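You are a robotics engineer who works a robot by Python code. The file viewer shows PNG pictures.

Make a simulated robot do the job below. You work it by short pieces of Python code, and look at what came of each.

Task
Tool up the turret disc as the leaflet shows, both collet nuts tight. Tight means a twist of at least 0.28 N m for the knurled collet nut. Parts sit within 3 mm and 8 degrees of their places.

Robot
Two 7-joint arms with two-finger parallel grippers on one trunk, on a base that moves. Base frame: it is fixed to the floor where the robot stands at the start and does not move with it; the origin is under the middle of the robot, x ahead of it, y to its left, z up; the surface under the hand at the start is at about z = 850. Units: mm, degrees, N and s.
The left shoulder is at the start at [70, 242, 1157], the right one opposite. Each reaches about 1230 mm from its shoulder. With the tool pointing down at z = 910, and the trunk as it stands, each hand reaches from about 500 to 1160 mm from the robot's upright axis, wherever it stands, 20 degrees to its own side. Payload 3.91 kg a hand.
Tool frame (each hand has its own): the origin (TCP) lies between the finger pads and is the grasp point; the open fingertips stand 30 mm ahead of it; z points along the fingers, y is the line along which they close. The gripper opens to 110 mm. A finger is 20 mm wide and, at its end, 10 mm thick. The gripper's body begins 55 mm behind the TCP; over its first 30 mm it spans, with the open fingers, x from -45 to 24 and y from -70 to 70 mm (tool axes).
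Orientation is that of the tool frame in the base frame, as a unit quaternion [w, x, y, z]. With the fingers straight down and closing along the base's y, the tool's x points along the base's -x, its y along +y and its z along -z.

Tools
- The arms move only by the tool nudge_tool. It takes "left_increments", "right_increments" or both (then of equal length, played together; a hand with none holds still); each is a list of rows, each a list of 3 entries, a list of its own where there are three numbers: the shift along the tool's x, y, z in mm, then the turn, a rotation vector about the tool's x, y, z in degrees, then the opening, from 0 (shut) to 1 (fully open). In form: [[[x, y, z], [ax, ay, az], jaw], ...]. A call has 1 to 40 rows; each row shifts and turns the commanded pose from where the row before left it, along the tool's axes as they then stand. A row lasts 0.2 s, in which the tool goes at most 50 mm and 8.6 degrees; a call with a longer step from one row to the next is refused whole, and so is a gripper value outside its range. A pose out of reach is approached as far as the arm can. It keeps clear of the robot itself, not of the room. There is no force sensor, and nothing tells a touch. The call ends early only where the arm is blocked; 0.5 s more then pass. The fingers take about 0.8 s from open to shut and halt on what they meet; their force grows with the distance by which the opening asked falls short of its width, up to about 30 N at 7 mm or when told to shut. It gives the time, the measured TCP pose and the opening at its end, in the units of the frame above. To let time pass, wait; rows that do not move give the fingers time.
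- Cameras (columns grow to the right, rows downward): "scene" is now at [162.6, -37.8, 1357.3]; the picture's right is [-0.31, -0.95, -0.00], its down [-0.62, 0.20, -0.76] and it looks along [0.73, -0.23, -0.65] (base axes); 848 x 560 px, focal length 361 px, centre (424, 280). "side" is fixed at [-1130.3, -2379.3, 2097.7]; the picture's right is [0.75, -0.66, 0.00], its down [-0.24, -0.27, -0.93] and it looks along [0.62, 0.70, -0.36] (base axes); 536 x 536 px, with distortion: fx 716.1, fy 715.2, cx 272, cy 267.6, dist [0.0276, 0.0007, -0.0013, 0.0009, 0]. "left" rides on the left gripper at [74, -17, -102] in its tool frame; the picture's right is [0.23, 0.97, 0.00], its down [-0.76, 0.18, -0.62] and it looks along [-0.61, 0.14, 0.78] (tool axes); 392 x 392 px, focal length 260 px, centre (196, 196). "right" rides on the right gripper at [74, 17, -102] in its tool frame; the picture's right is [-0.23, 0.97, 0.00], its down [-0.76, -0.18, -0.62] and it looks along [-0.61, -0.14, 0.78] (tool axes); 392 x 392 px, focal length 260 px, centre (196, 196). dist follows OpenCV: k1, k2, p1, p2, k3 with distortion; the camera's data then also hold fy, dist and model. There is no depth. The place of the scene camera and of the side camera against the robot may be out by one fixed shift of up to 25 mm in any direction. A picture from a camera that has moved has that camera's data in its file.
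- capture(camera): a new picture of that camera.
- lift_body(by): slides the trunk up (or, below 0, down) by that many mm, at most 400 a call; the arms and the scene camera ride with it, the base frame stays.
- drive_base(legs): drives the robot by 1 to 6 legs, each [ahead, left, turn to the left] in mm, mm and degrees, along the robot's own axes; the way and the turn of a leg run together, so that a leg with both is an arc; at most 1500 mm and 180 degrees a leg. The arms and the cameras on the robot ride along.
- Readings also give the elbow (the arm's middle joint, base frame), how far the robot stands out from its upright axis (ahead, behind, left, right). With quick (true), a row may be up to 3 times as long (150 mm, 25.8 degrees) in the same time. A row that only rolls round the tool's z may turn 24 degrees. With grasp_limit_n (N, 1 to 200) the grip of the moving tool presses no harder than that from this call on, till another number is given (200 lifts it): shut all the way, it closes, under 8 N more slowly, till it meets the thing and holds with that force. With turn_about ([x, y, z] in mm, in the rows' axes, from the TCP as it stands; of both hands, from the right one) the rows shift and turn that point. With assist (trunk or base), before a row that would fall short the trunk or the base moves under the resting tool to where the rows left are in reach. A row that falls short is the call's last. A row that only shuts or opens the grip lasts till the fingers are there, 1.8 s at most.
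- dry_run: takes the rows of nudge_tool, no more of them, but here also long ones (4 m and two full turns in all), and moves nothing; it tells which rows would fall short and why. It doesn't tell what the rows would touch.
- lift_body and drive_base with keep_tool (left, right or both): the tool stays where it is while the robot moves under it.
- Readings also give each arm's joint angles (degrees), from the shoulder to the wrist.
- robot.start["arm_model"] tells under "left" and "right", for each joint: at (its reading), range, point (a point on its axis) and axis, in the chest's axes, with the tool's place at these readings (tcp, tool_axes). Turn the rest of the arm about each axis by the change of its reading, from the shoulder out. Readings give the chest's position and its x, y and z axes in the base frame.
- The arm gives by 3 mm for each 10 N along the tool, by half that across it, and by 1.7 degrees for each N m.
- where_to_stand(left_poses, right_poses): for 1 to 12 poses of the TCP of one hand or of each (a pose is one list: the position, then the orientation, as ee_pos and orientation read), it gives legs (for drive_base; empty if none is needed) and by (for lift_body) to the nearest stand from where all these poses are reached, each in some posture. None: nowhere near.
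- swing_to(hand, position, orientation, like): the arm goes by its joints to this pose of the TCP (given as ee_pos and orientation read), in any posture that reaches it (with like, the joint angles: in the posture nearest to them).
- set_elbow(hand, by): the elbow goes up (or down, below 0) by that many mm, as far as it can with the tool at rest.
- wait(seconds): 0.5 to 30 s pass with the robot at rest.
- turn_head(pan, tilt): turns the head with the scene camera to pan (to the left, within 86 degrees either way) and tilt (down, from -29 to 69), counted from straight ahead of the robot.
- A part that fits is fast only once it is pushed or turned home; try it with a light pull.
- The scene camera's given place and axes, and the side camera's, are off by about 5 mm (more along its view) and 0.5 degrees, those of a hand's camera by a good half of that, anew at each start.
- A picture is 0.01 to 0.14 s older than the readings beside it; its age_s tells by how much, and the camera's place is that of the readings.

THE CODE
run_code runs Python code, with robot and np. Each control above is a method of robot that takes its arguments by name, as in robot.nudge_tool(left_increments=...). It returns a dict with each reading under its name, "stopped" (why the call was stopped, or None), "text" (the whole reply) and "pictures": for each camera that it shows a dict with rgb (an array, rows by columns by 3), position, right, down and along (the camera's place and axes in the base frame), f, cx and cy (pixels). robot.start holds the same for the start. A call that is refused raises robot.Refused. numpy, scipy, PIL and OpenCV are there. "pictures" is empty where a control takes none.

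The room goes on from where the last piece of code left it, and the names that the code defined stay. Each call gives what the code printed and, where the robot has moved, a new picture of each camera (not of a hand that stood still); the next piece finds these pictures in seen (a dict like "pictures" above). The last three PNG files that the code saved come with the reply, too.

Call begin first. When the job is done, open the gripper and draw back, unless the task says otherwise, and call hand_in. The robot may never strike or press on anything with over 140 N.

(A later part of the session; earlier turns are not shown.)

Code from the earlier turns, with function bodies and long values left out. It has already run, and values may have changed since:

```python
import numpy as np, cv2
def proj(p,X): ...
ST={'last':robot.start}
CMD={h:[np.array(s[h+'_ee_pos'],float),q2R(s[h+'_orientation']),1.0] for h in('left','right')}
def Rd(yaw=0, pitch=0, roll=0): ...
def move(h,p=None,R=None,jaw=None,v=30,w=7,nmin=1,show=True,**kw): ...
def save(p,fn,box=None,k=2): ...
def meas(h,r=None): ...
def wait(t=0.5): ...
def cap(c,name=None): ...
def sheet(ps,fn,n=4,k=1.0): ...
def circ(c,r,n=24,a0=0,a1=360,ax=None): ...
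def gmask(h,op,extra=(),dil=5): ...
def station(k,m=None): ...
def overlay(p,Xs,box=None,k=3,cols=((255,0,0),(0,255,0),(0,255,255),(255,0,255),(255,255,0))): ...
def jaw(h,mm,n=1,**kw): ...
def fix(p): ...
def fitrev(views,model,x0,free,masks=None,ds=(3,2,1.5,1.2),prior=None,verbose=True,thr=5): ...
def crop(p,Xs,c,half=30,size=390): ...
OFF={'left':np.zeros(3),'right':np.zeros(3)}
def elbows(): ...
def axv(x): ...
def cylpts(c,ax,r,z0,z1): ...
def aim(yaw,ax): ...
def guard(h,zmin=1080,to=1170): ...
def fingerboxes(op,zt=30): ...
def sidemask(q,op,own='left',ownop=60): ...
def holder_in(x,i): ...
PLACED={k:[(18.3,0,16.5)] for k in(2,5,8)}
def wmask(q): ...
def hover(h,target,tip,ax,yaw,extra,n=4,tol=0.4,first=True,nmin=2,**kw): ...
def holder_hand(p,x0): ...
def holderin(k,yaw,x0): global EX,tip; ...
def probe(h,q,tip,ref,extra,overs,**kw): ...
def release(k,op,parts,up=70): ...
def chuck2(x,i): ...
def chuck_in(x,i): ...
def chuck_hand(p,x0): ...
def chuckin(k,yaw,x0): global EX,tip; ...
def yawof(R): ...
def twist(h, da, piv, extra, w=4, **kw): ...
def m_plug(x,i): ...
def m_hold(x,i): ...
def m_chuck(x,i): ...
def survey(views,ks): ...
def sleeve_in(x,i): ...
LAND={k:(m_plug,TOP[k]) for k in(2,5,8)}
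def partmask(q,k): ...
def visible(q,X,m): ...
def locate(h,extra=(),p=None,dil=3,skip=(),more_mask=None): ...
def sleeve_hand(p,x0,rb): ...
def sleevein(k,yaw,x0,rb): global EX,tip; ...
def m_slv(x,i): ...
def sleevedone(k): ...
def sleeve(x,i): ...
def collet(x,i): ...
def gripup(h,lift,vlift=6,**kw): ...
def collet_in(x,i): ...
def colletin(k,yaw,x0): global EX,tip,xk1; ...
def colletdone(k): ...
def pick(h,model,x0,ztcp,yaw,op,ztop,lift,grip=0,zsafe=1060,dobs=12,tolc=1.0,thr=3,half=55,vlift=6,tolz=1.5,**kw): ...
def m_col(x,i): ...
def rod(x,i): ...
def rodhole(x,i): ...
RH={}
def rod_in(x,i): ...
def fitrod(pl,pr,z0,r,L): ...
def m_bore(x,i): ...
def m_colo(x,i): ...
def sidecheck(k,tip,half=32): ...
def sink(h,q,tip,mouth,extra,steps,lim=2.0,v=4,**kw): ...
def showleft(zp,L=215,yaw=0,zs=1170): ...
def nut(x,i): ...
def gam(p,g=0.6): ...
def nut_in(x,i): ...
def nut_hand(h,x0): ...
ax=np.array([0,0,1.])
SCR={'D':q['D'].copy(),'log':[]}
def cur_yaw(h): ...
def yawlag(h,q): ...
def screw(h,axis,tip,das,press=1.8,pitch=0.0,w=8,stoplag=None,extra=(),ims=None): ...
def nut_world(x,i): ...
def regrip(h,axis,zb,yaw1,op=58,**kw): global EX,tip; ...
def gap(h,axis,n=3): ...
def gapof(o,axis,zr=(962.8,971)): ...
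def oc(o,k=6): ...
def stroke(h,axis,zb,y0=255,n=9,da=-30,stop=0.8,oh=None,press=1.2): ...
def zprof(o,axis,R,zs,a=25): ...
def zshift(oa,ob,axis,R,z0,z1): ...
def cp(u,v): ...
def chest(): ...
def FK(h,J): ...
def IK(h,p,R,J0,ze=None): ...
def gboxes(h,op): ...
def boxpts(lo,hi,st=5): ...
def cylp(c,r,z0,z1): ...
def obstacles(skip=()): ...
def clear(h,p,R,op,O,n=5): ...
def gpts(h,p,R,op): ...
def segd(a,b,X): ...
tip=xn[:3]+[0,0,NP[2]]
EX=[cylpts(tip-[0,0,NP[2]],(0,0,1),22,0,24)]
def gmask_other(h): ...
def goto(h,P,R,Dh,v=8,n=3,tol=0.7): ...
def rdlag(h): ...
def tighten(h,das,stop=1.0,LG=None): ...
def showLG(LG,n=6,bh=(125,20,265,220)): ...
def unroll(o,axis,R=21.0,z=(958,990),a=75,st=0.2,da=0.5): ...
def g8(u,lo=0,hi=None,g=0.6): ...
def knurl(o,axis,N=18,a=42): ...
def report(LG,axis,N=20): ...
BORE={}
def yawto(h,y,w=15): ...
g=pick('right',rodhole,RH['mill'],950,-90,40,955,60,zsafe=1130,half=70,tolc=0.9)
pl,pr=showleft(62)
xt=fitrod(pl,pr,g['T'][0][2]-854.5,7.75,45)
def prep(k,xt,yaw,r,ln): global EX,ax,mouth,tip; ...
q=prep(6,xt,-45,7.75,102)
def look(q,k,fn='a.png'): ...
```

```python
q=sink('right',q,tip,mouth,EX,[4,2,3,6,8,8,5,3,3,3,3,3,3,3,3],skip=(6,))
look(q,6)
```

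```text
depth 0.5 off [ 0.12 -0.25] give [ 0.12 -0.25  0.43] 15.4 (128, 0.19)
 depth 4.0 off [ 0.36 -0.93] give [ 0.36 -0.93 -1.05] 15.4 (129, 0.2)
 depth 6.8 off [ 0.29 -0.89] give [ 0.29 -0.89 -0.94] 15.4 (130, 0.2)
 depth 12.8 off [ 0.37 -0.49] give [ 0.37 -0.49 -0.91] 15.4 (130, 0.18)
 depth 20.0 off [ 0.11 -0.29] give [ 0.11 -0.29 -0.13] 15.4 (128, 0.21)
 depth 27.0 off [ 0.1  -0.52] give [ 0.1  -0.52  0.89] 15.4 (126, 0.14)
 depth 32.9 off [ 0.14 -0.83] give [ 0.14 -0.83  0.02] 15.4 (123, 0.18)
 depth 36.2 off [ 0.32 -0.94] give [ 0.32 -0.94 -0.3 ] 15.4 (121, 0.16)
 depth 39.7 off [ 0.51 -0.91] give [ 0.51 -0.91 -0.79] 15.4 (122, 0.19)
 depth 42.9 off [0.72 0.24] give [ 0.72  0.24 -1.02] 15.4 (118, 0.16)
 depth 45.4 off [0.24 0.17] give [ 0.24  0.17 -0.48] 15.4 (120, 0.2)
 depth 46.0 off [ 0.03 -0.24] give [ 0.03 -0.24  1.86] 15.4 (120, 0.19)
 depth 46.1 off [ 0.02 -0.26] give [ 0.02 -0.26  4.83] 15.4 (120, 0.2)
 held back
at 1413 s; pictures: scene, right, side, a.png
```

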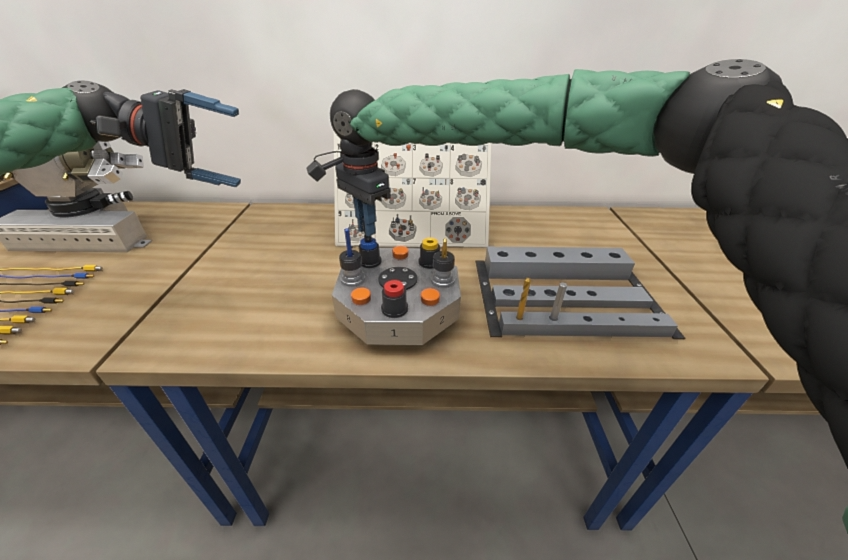

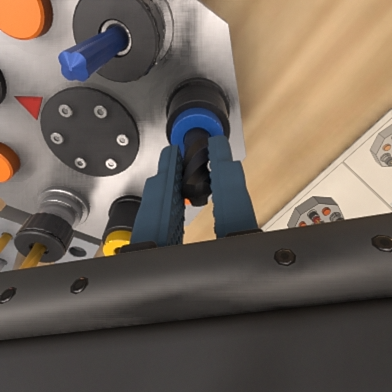

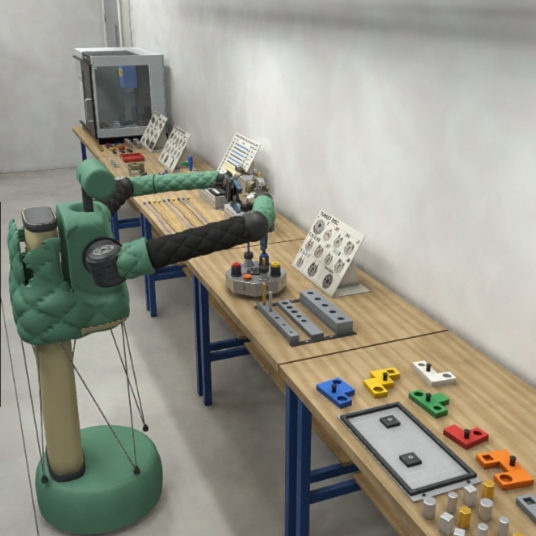

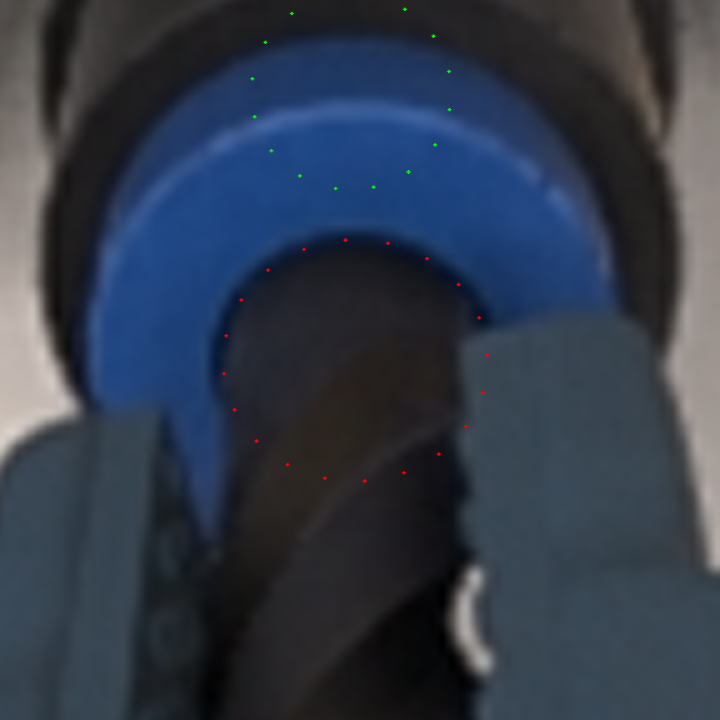

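```python
def letgo(k,q,r,top):
    move('right',CMD['right'][0]+[0,0,max(0,q['lag']-0.7)],v=3,show=False);jaw('right',2*r+20,show=False)
    move('right',CMD['right'][0]+[0,0,45],v=8,show=False);p=locate('right',skip=(k,))
    PLACED[k]=PLACED[k]+[(r+0.8,54,top-928.5)]
    move('right',np.r_[CMD['right'][0][:2],1135],v=20,show=False);return p
p6=letgo(6,q,7.75,1038)
save(gam(p6),'b.png',k=2)
yawto('right',-90)
move('right',[696,-202.9,1135],v=30,show=False);print(elbows());OFF['right']=CMD['right'][0]-meas('right')[0]
g=pick('right',rodhole,RH['ream'],960,-90,38,965,60,zsafe=1130,half=70,tolc=0.9)
if g is not None:
    move('right',np.r_[CMD['right'][0][:2],1200],v=25,show=False)
    pl,pr=showleft(68);SCR['yaw']=0.
    xt=fitrod(pl,pr,g['T'][0][2]-854.5,6.8,45);print(elbows())
```

```text
[array([ 313.89,  780.52, 1189.  ]), array([ 378.38, -601.91, 1315.8 ])]
 part [ 696.22 -202.66] tcp-part [-1.85 -0.02 -0.31]
 part [ 695.65 -202.43] tcp-part [-0.9  -0.04 -0.54]
 part [ 695.74 -202.59] tcp-part [ 0.14 -1.36 -0.09]
 part [ 696.42 -203.23] tcp-part [0.05 0.19 0.57]
 gripped at [ 696.69 -203.07  960.26] open 13.3
 lift lag 0.2 open 13.2
 lift lag 0.9 open 13.2
rod [  0.09   0.09 105.65  -0.04  -0.17   6.81  45.     0.13  -0.03   0.17] score 59.4
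[array([ 402.94,  720.33, 1197.4 ]), array([ 541.65, -354.89, 1360.5 ])]
at 1441 s; pictures: scene, right, left, side, b.png, a.png, c.png
```

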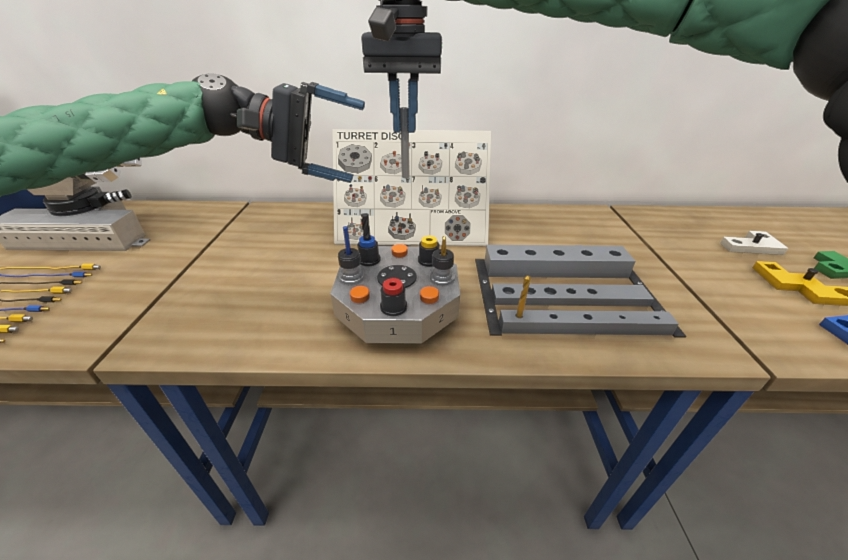

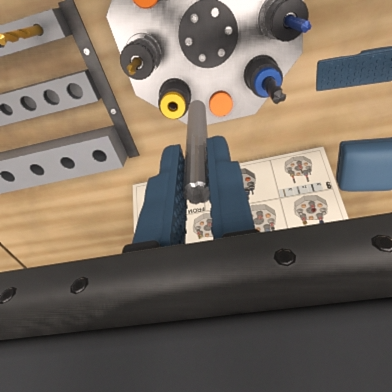

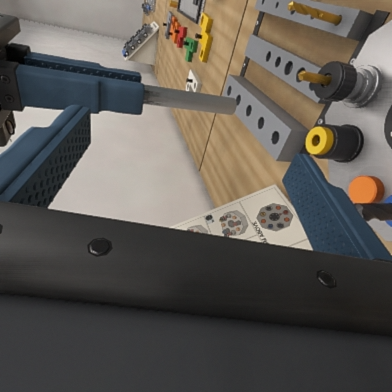

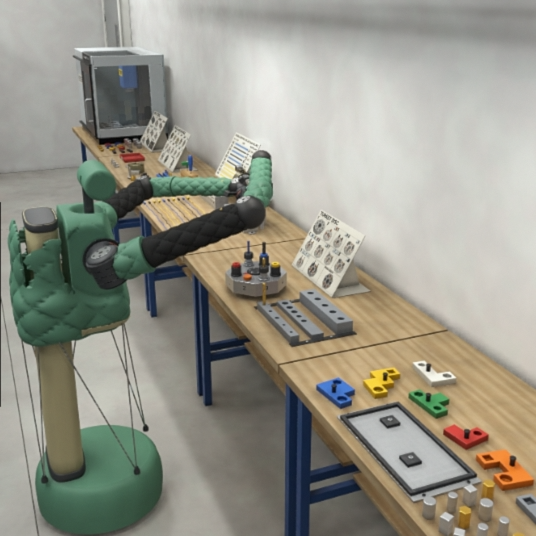

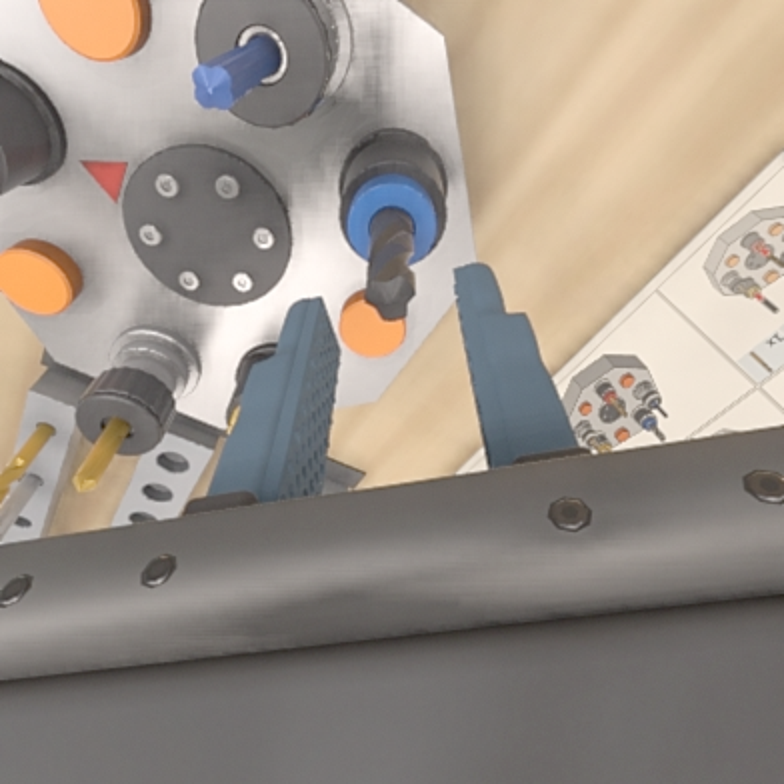

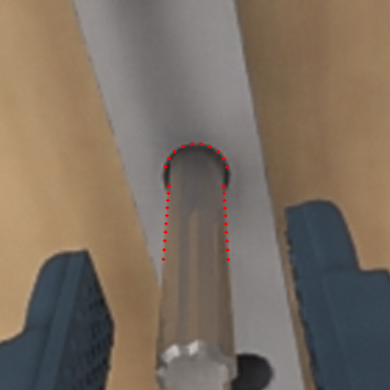

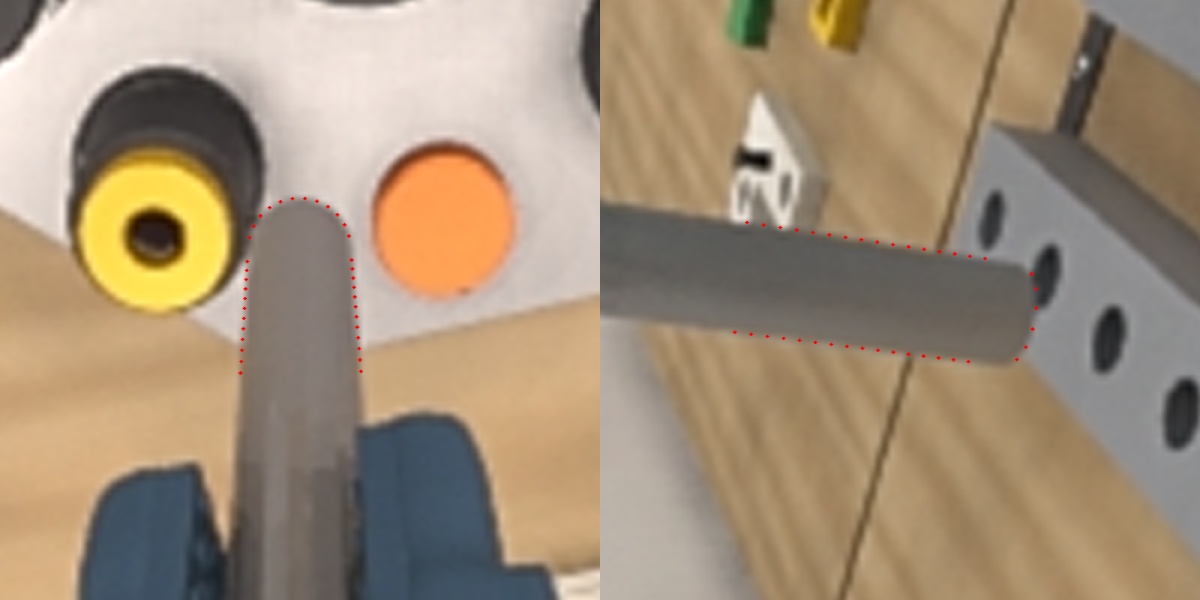

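```python
q=prep(4,xt,-135,6.8,112);look(q,4,'b.png')
if np.abs(q['e'][:2]).max()<0.9:
    q=sink('right',q,tip,mouth,EX,[4.5,2,3,6,8,8,6,4,3,3,2,2,2,3,3],skip=(4,))
    look(q,4)
```

```text
OFF [1.15 3.14 2.23] (150, 0.21) [array([ 312.17,  784.9 , 1171.6 ]), array([ 531.66, -374.41, 1372.7 ])]
 tip err [-0.06  0.1   1.3 ] tilt [-0.08  0.29 -0.34] (148, 0.19) read-true [ 0.76  0.1  -0.21]
 tip err [-0.78  0.41  0.39] tilt [-0.08  0.21 -0.37] (148, 0.25) read-true [ 0.03 -0.95  0.98]
 tip err [-0.32 -0.97 -0.16] tilt [-0.06  0.27 -0.29] (148, 0.19) read-true [ 0.89 -0.1  -0.08]
 tip err [ 0.05 -0.89 -0.19] tilt [-0.07  0.27 -0.31] (148, 0.2) read-true [ 0.89 -0.08 -0.04]
 tip err [-0.27  0.4  -1.2 ] tilt [-0.15  0.27 -0.33] (148, 0.21) read-true [ 0.26 -0.04  0.62]
 tip err [-0.2   0.35 -0.12] tilt [-0.09  0.29 -0.32] (147, 0.2) read-true [ 0.62 -0.53  0.54]
 depth 1.3 off [0.39 0.61] give [ 0.39  0.61 -0.21] 13.2 (148, 0.21)
 depth 3.1 off [0.46 0.42] give [ 0.46  0.42 -0.06] 13.2 (147, 0.22)
 depth 5.6 off [0.16 0.73] give [0.16 0.73 0.41] 13.2 (146, 0.19)
 depth 11.4 off [0.69 0.11] give [0.69 0.11 0.65] 13.2 (145, 0.24)
 depth 19.3 off [ 0.43 -0.63] give [ 0.43 -0.63  0.76] 13.2 (144, 0.2)
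 depth 27.5 off [ 0.11 -0.36] give [ 0.11 -0.36  0.55] 13.2 (142, 0.2)
 depth 33.2 off [ 0.44 -0.37] give [ 0.44 -0.37  0.8 ] 13.2 (139, 0.22)
 depth 37.3 off [0.41 0.45] give [0.41 0.45 0.73] 13.2 (140, 0.21)
 depth 40.3 off [0.43 0.6 ] give [0.43 0.6  0.76] 13.2 (140, 0.23)
 depth 43.4 off [0.8  0.15] give [0.8  0.15 0.59] 13.2 (137, 0.25)
 depth 45.5 off [0.06 0.36] give [0.06 0.36 0.58] 13.2 (136, 0.23)
 depth 45.4 off [0.07 0.37] give [0.07 0.37 2.61] 13.2 (136, 0.25)
 held back
at 1462 s; pictures: scene, right, left, side, b.png, a.png
```

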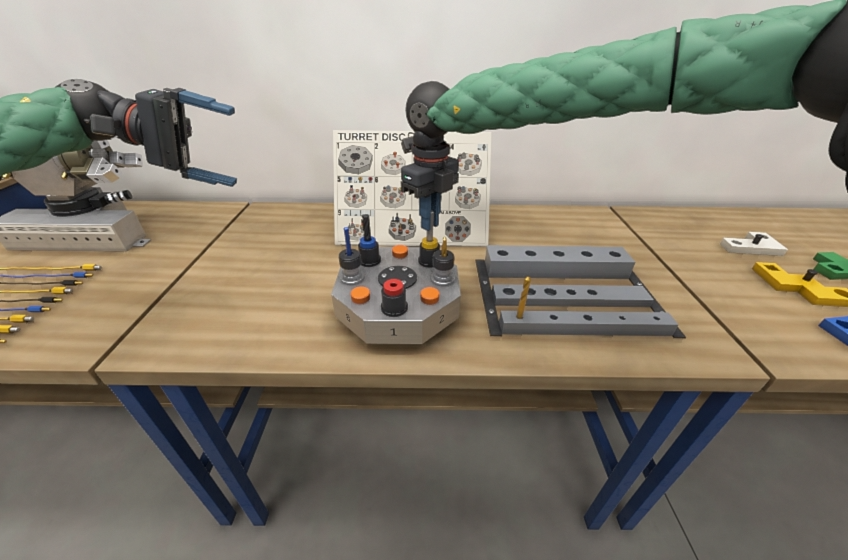

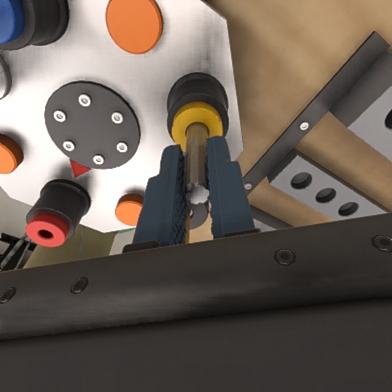

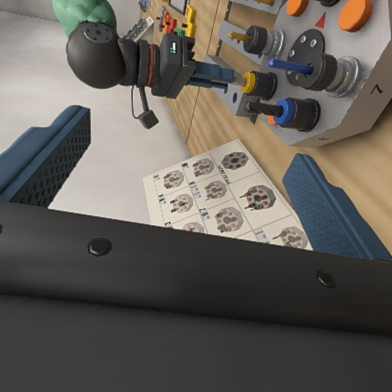

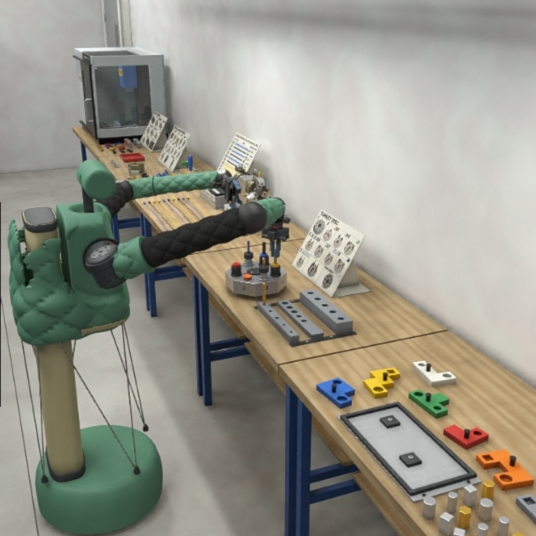

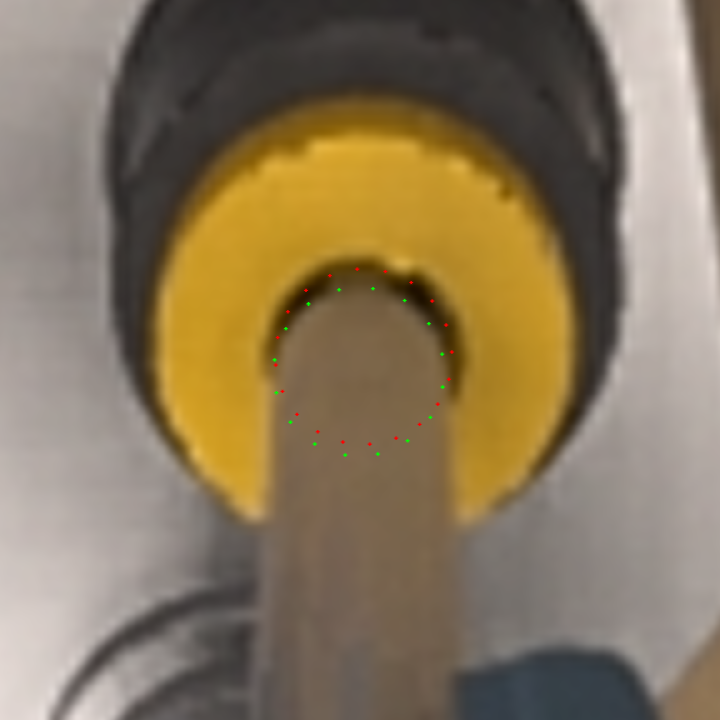

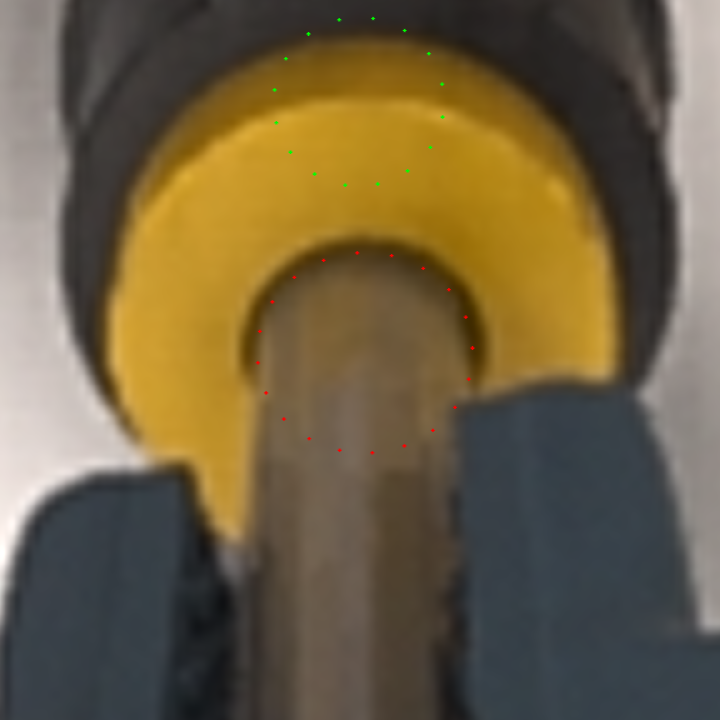

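```python
p4=letgo(4,q,6.8,1048)
save(gam(p4),'b.png',k=2)
yawto('right',-90)
move('right',[696,-135.1,1135],v=30,show=False);print(elbows());OFF['right']=CMD['right'][0]-meas('right')[0]
g=pick('right',rodhole,RH['drill'],970,-90,36,983,60,zsafe=1130,half=70,tolc=0.9)
if g is not None:
    move('right',np.r_[CMD['right'][0][:2],1215],v=25,show=False)
    guard('left',1180,1220)
    pl,pr=showleft(76);SCR['yaw']=0.
    xt=fitrod(pl,pr,g['T'][0][2]-854.5,5.8,45);print(elbows())
```

```text
[array([ 311.62,  779.73, 1173.4 ]), array([ 412.95, -560.71, 1334.  ])]
 part [ 696.03 -135.38] tcp-part [ 0.15  0.15 -3.65]
 part [ 696.04 -135.71] tcp-part [-0.07 -0.62 -1.32]
 gripped at [ 696.07 -136.33  968.37] open 11.3
 lift lag 1.7 open 11.3
 lift lag 2.9 open 11.3
elbow left 1172.3 -> 1221.5
rod [  1.08  -0.18 114.18  -0.09  -0.44   5.81  45.     1.21  -0.07   0.28] score 64.0
[array([ 406.56,  718.72, 1201.2 ]), array([ 537.23, -355.57, 1365.5 ])]
at 1491 s; pictures: scene, right, left, side, b.png, a.png, c.png
```

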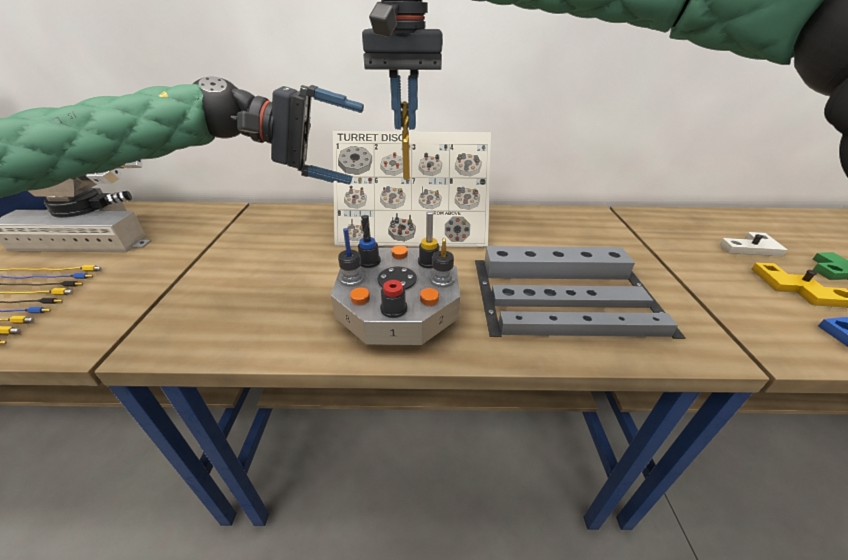

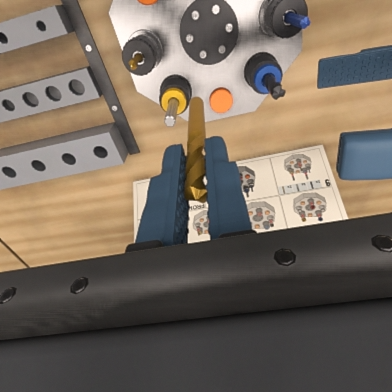

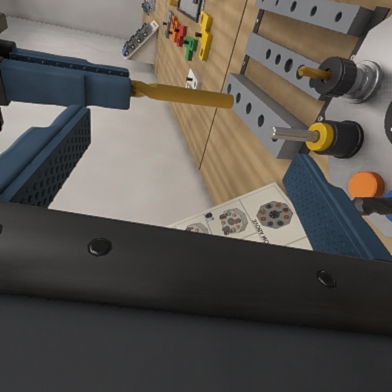

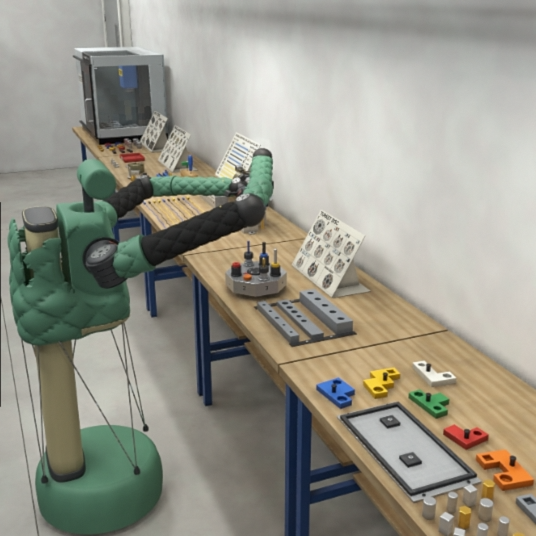

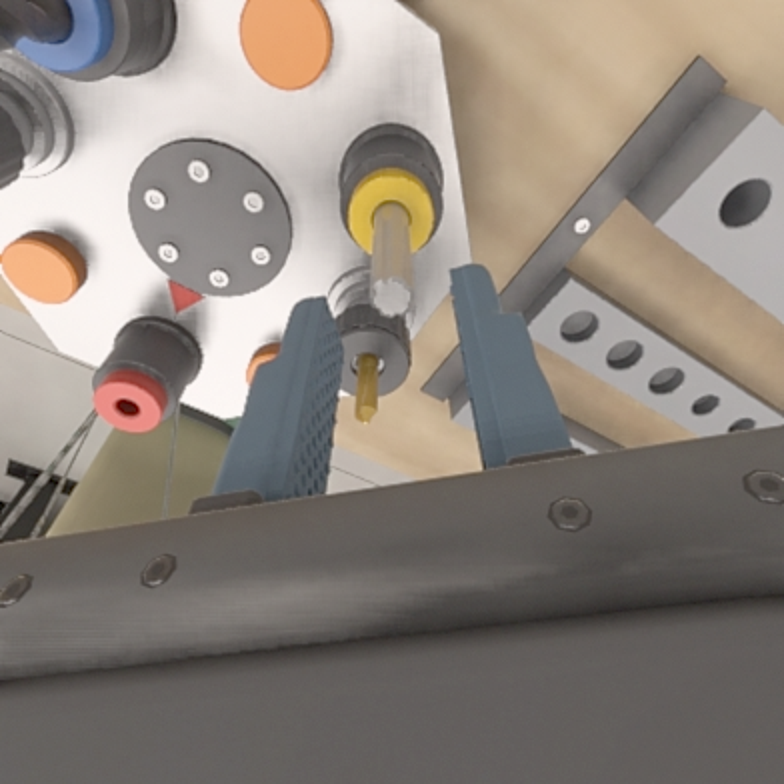

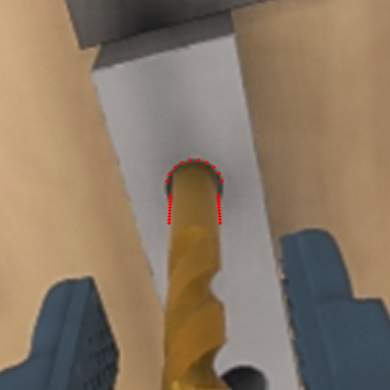

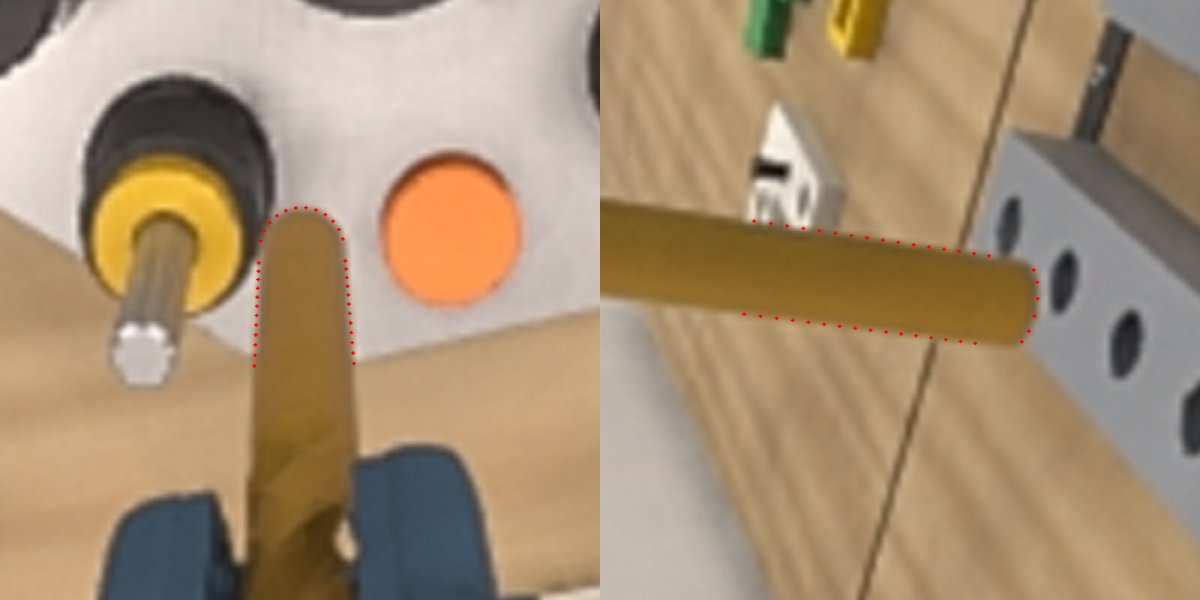

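```python
q=prep(1,xt,-90,5.8,130);look(q,1,'b.png')
if np.abs(q['e'][:2]).max()<0.9:
    q=sink('right',q,tip,mouth,EX,[4.5,2,3,6,8,8,6,4,3,3,2,2,2,3,3],skip=(1,))
    look(q,1)
```

```text
OFF [0.03 0.51 1.38] (128, 0.17) [array([ 315.53,  780.66, 1179.  ]), array([ 513.44, -376.77, 1396.1 ])]
 tip err [-2.96 -1.57  1.01] tilt [ 0.24  0.32 -0.31] (128, 0.15) read-true [-0.66 -0.97  0.09]
 tip err [1.57 1.15 1.48] tilt [ 0.09 -0.1  -0.34] (126, 0.19) read-true [-0.26  0.17 -0.11]
 tip err [ 0.08 -0.25  0.22] tilt [ 0.06 -0.13 -0.34] (126, 0.17) read-true [-0.75  0.03 -0.14]
 depth 0.6 off [0.62 0.64] give [0.62 0.64 0.35] 11.3 (127, 0.16)
 depth 1.7 off [0.34 0.46] give [0.34 0.46 1.24] 11.3 (128, 0.19)
 depth 6.1 off [0.34 0.35] give [ 0.34  0.35 -0.22] 11.3 (126, 0.2)
 depth 12.8 off [0.42 0.35] give [ 0.42  0.35 -0.87] 11.3 (124, 0.19)
 depth 21.6 off [0.49 0.32] give [ 0.49  0.32 -1.68] 11.3 (121, 0.15)
 depth 29.1 off [0.52 0.08] give [ 0.52  0.08 -1.18] 11.3 (119, 0.18)
 depth 34.3 off [0.56 0.2 ] give [ 0.56  0.2  -0.37] 11.3 (118, 0.23)
 depth 38.1 off [ 0.68 -0.11] give [ 0.68 -0.11 -0.19] 11.3 (118, 0.22)
 depth 41.2 off [ 0.92 -0.07] give [ 0.92 -0.07 -0.27] 11.3 (116, 0.16)
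 depth 42.9 off [ 0.95 -0.23] give [ 0.95 -0.23  0.96] 11.3 (116, 0.16)
 depth 45.9 off [ 0.99 -0.25] give [ 0.99 -0.25  0.03] 11.3 (117, 0.23)
 depth 46.1 off [ 0.99 -0.23] give [ 0.99 -0.23  1.8 ] 11.3 (117, 0.22)
 depth 46.2 off [ 1.   -0.23] give [ 1.   -0.23  3.67] 11.3 (117, 0.21)
 held back
at 1510 s; pictures: scene, right, left, side, b.png, a.png
```

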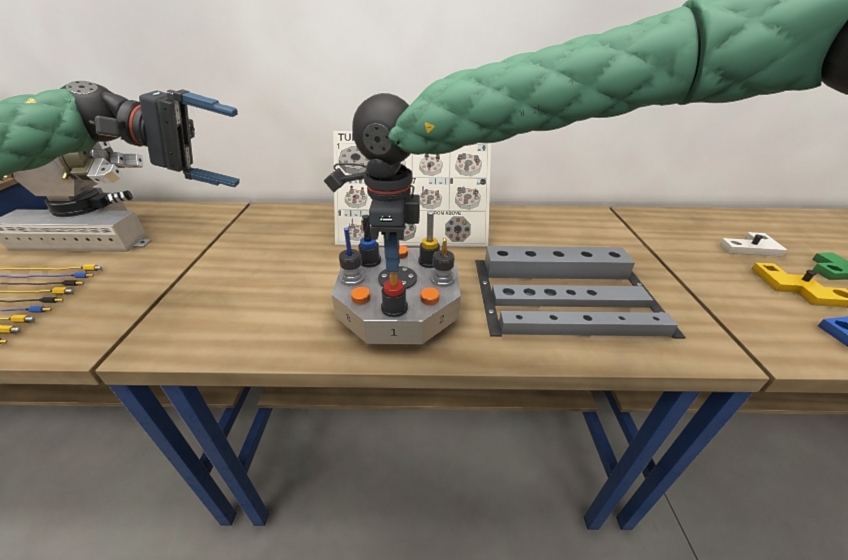

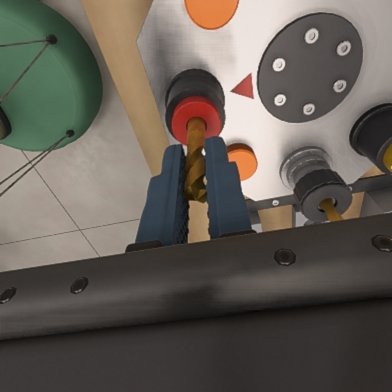

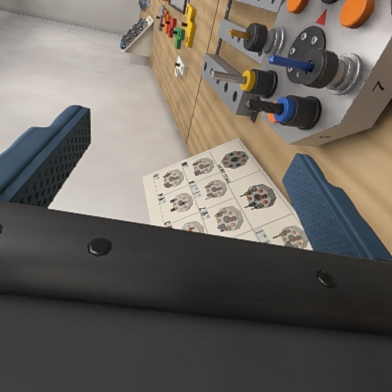

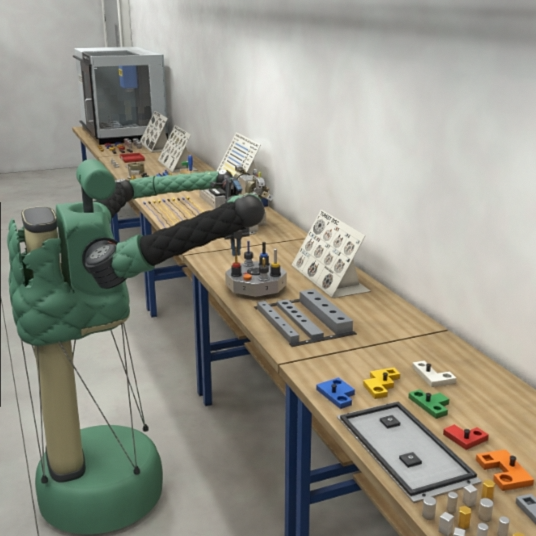

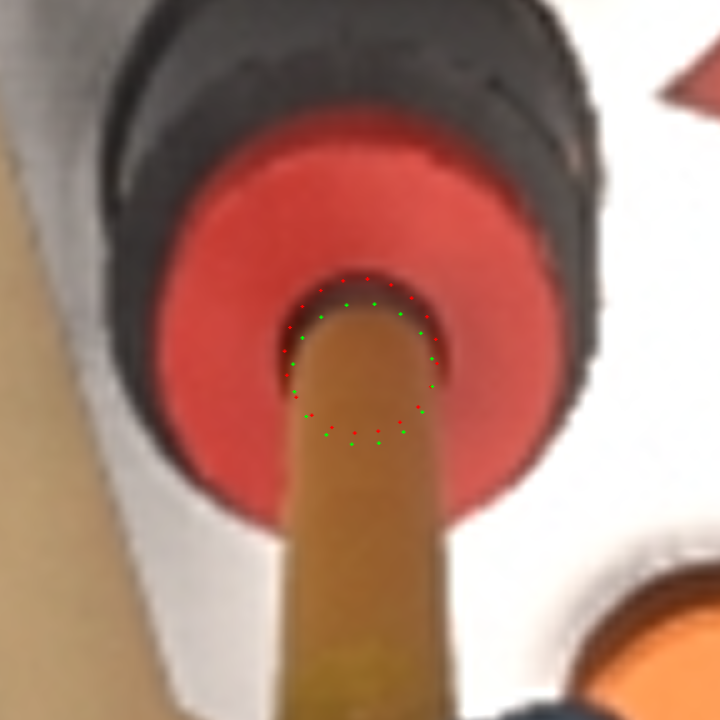

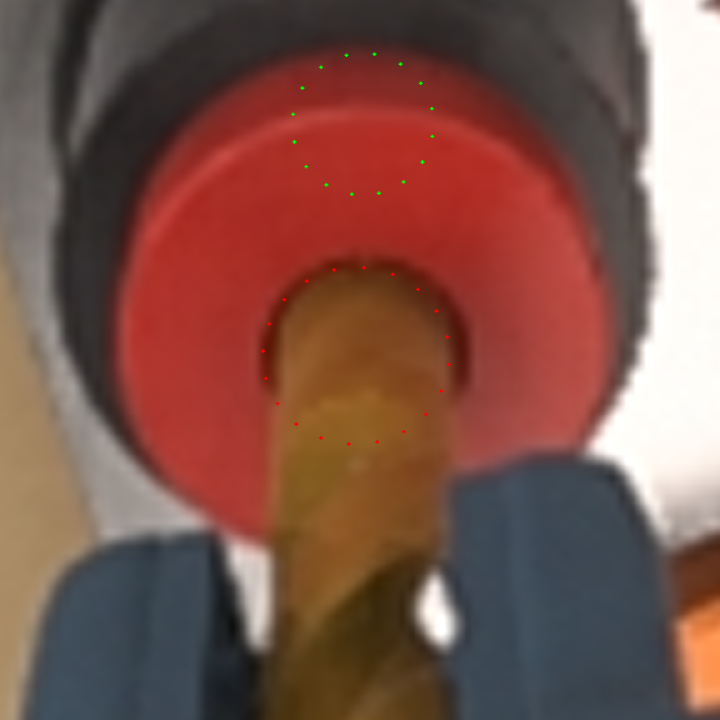

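```python
move('right',CMD['right'][0]+[0,0,max(0,q['lag']-0.7)],v=3,show=False);jaw('right',32,show=False)
move('right',CMD['right'][0]+[0,0,55],v=8,show=False)
move('right',np.r_[CMD['right'][0][:2],1160],jaw=1.0,v=20,show=False)
PLACED[1]=PLACED[1]+[(6.6,54,137)]
VS=[]
for y in (-180,-90,0):
    yawto('right',y);R=Rd(y)
    move('right',np.r_[755.78,108.99,1150]-25*R[:,0],v=20,show=False);wait(0.5);VS.append(locate('right'));print(y,VS[-1]['fit'])
sheet([gam(v,0.75)['rgb'][:260] for v in VS],'a.png',n=3,k=1.35)
move('right',[700,-250,1200],Rd(0),v=30);print(elbows())
s=cap('scene');save(gam(s,0.8),'b.png',box=(310,120,510,360),k=5)
```

```text
-180 (158, 0.13)
-90 (166, 0.16)
0 (137, 0.17)
right t 1526.8 pos [ 697.37 -252.09 1197.4 ] err [-2.63 -2.09 -2.6 ] rot [-0.02  0.11 -0.34] open 109.7 J [116.2, 57.1, -96.6, 108.8, -71.8, 99.7, -127.2] stop None
[array([ 314.87,  777.68, 1179.1 ]), array([ 360.15, -620.24, 1296.4 ])]
at 1527 s; pictures: scene, right, side, a.png, b.png
```

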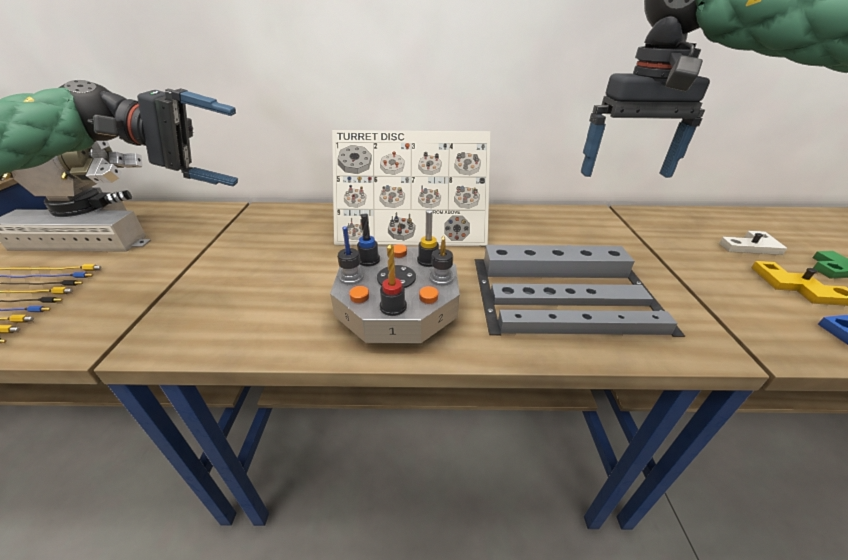

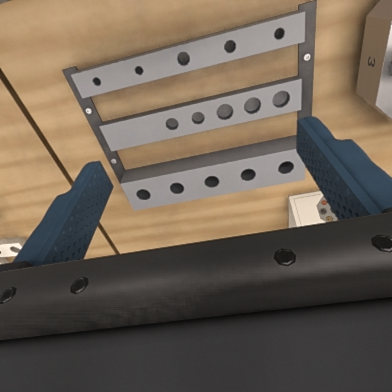

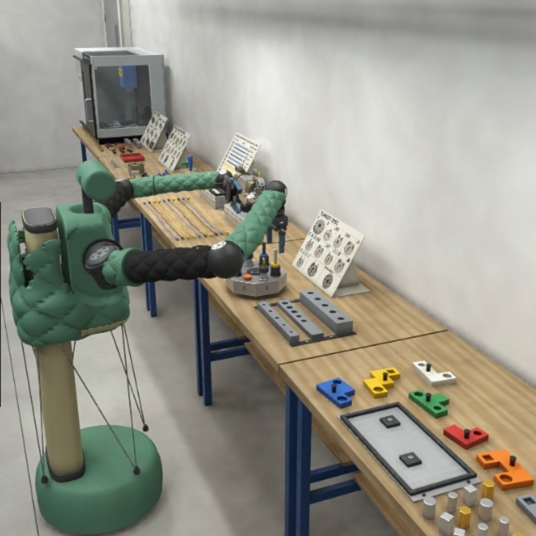

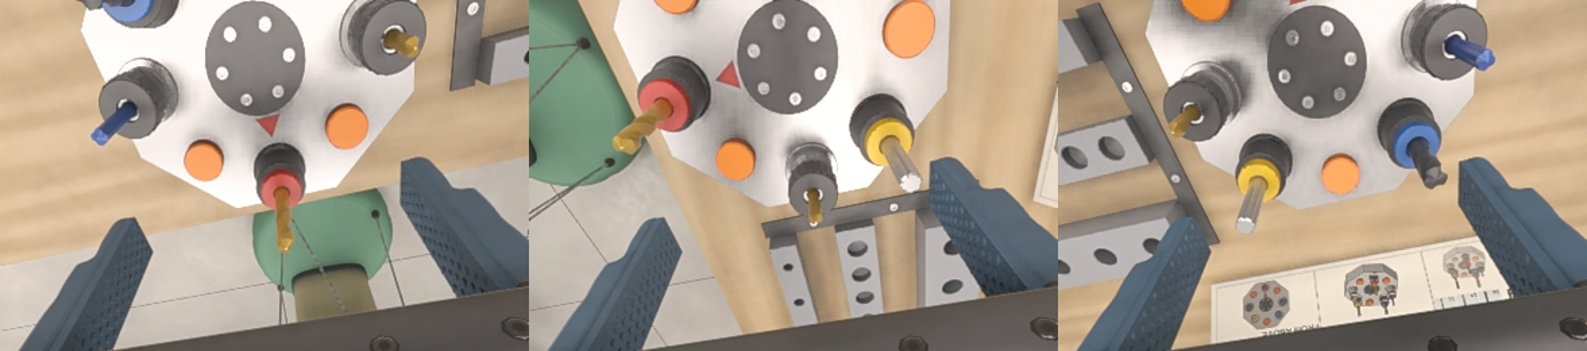

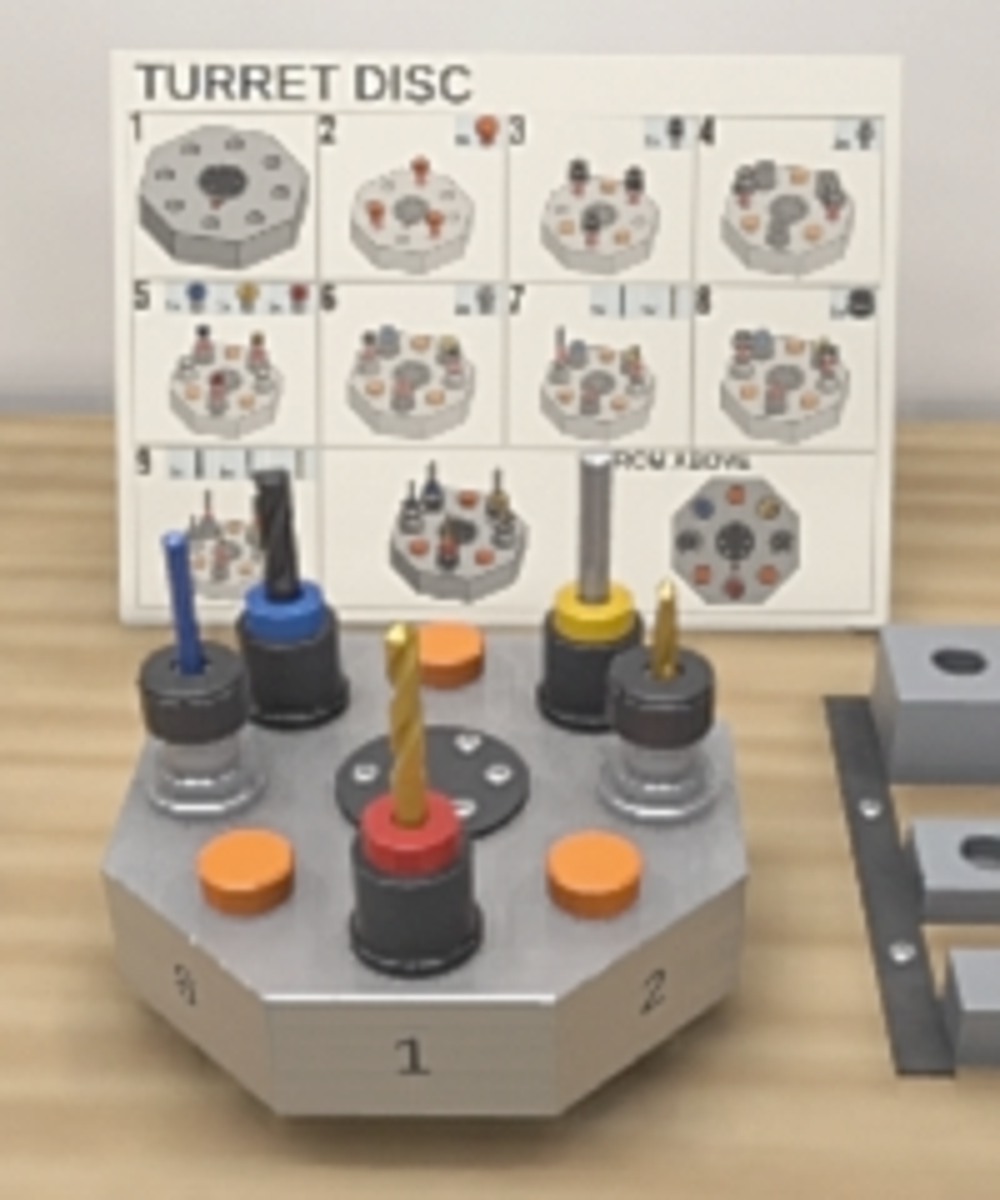

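```python
def m_nut(x,i): return x[:3],[('ring',20.5,-0.7,110,250,16)],(0,0,1)
def inview(v,c):
    u=proj(v,c);return 25<u[0]<367 and 25<u[1]<205
for k,md,z in [(2,m_plug,944.3),(5,m_plug,944.4),(8,m_plug,944.4),(1,m_slv,982.2),(4,m_slv,982.2),(6,m_slv,982.2),(3,m_nut,987),(7,m_nut,987)]:
    c=np.r_[station(k)[:2],z];V=[v for v in VS if inview(v,c)]
    if len(V)>=1:
        x=fitrev(V,md,c,[0,1,2] if len(V)>1 else [2],[gmask('right',v['open'],dil=2) for v in V],thr=3,ds=(2.5,1.5,1.2),verbose=False);print(k,len(V),'offset',x[:2]-c[:2],'top z %.1f'%x[2])
tops={1:1064,4:1047,6:1037,3:1026,7:1043}
X=np.array([np.r_[station(k)[:2],z] for k,z in tops.items()])
sheet([overlay(gam(v,0.75),[X],(0,0,392,260),1.35) for v in VS],'a.png',n=3)
wait(2);print(ST['last']['left_opening'],ST['last']['right_opening'],meas('left')[0],meas('right')[0])
```

```text
2 2 offset [2.52 2.  ] top z 951.2
5 1 offset [0. 0.] top z 946.1
8 1 offset [0. 0.] top z 945.2
1 2 offset [ 1.05 -0.07] top z 984.4
4 2 offset [-0.83  0.54] top z 984.4
6 1 offset [0. 0.] top z 983.1
3 3 offset [ 0.43 -0.04] top z 986.2
7 2 offset [0.36 0.68] top z 985.2
109.9 109.7 [ 780.71  403.98 1184.6 ] [ 696.92 -252.03 1197.7 ]
at 1529 s; pictures: scene, side, a.png
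```

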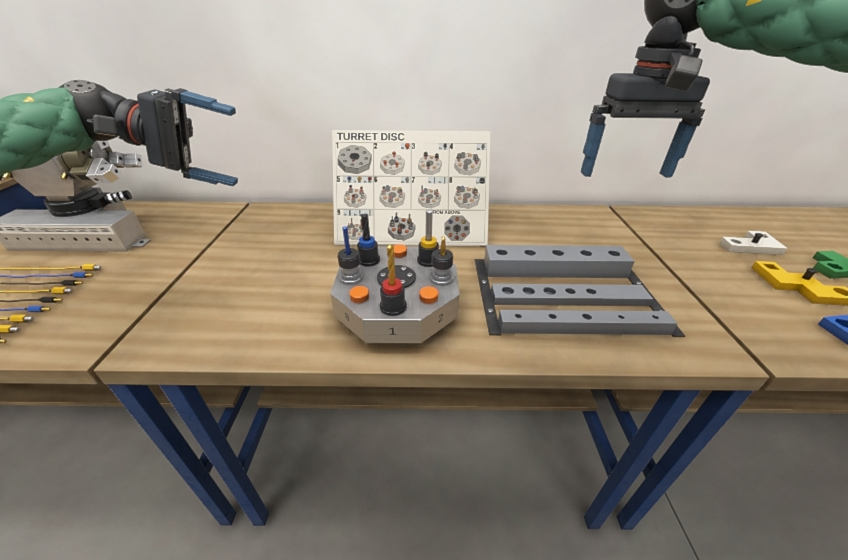

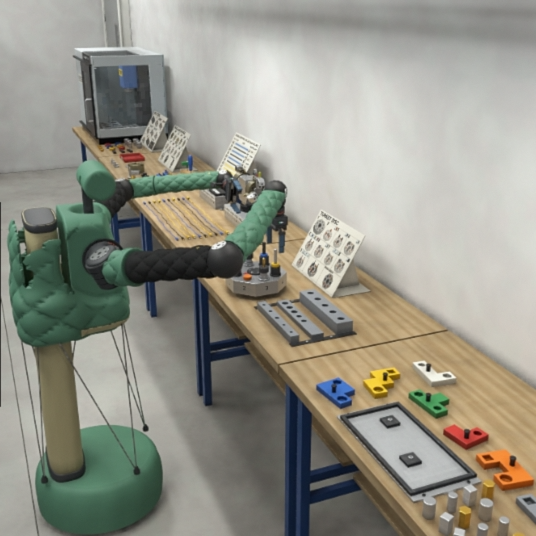

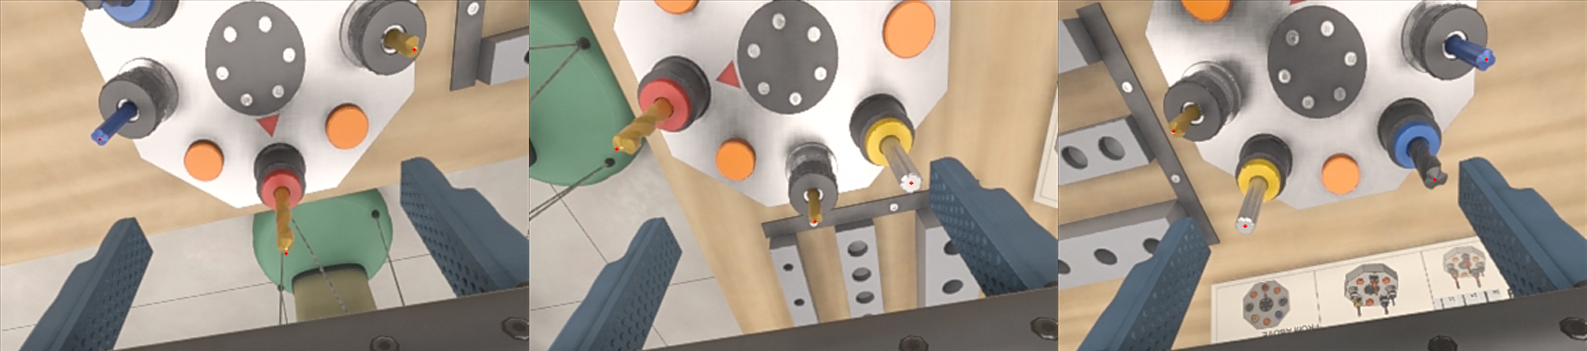

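```python
VO=[]
for p_,y in (([585,20,1110],20),([580,150,1110],-15)):
    move('right',np.r_[p_[:2],1190],Rd(y,20),v=30,show=False);move('right',p_,v=15,show=False);wait(0.5);VO.append(locate('right'));print(VO[-1]['fit'])
    move('right',np.r_[p_[:2],1190],v=20,show=False)
move('right',[620,-280,1210],Rd(0),v=30,show=False);print(elbows())
for k,md,z in [(2,m_plug,944.3),(5,m_plug,944.4),(8,m_plug,944.4),(1,m_slv,982.2),(4,m_slv,982.2),(6,m_slv,982.2),(3,m_nut,986),(7,m_nut,986)]:
    c=np.r_[station(k)[:2],z];V=[v for v in VO if inview(v,c)]
    if V: print(k,len(V),[round(float(fitrev([v],md,c,[2],[gmask('right',v['open'],dil=2)],thr=3,ds=(2.5,1.5,1.2),verbose=False)[2]),1) for v in V])
X=np.vstack([circ(np.r_[station(k)[:2],z],r,14)[0] for k,z,r in [(2,944.3,17.6),(5,944.3,17.6),(8,944.3,17.6),(1,982,16.5),(4,982,16.5),(6,982,16.5),(3,985.5,20.3),(7,985.5,20.3)]])
for v,fn in zip(VO,('a.png','b.png')): save(overlay(gam(v,0.8),[X],(60,30,340,250),4.2,cols=((0,255,0),)),fn,k=1)
```

```text
(167, 0.34)
(169, 0.38)
[array([ 316.7 ,  780.64, 1178.6 ]), array([ 297.87, -660.19, 1281.7 ])]
2 2 [944.5, 943.9]
5 2 [943.4, 942.9]
8 2 [941.6, 944.9]
1 2 [982.9, 984.1]
6 1 [981.2]
3 2 [986.9, 986.5]
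7 2 [987.0, 987.2]
at 1543 s; pictures: scene, right, side, a.png, b.png
```

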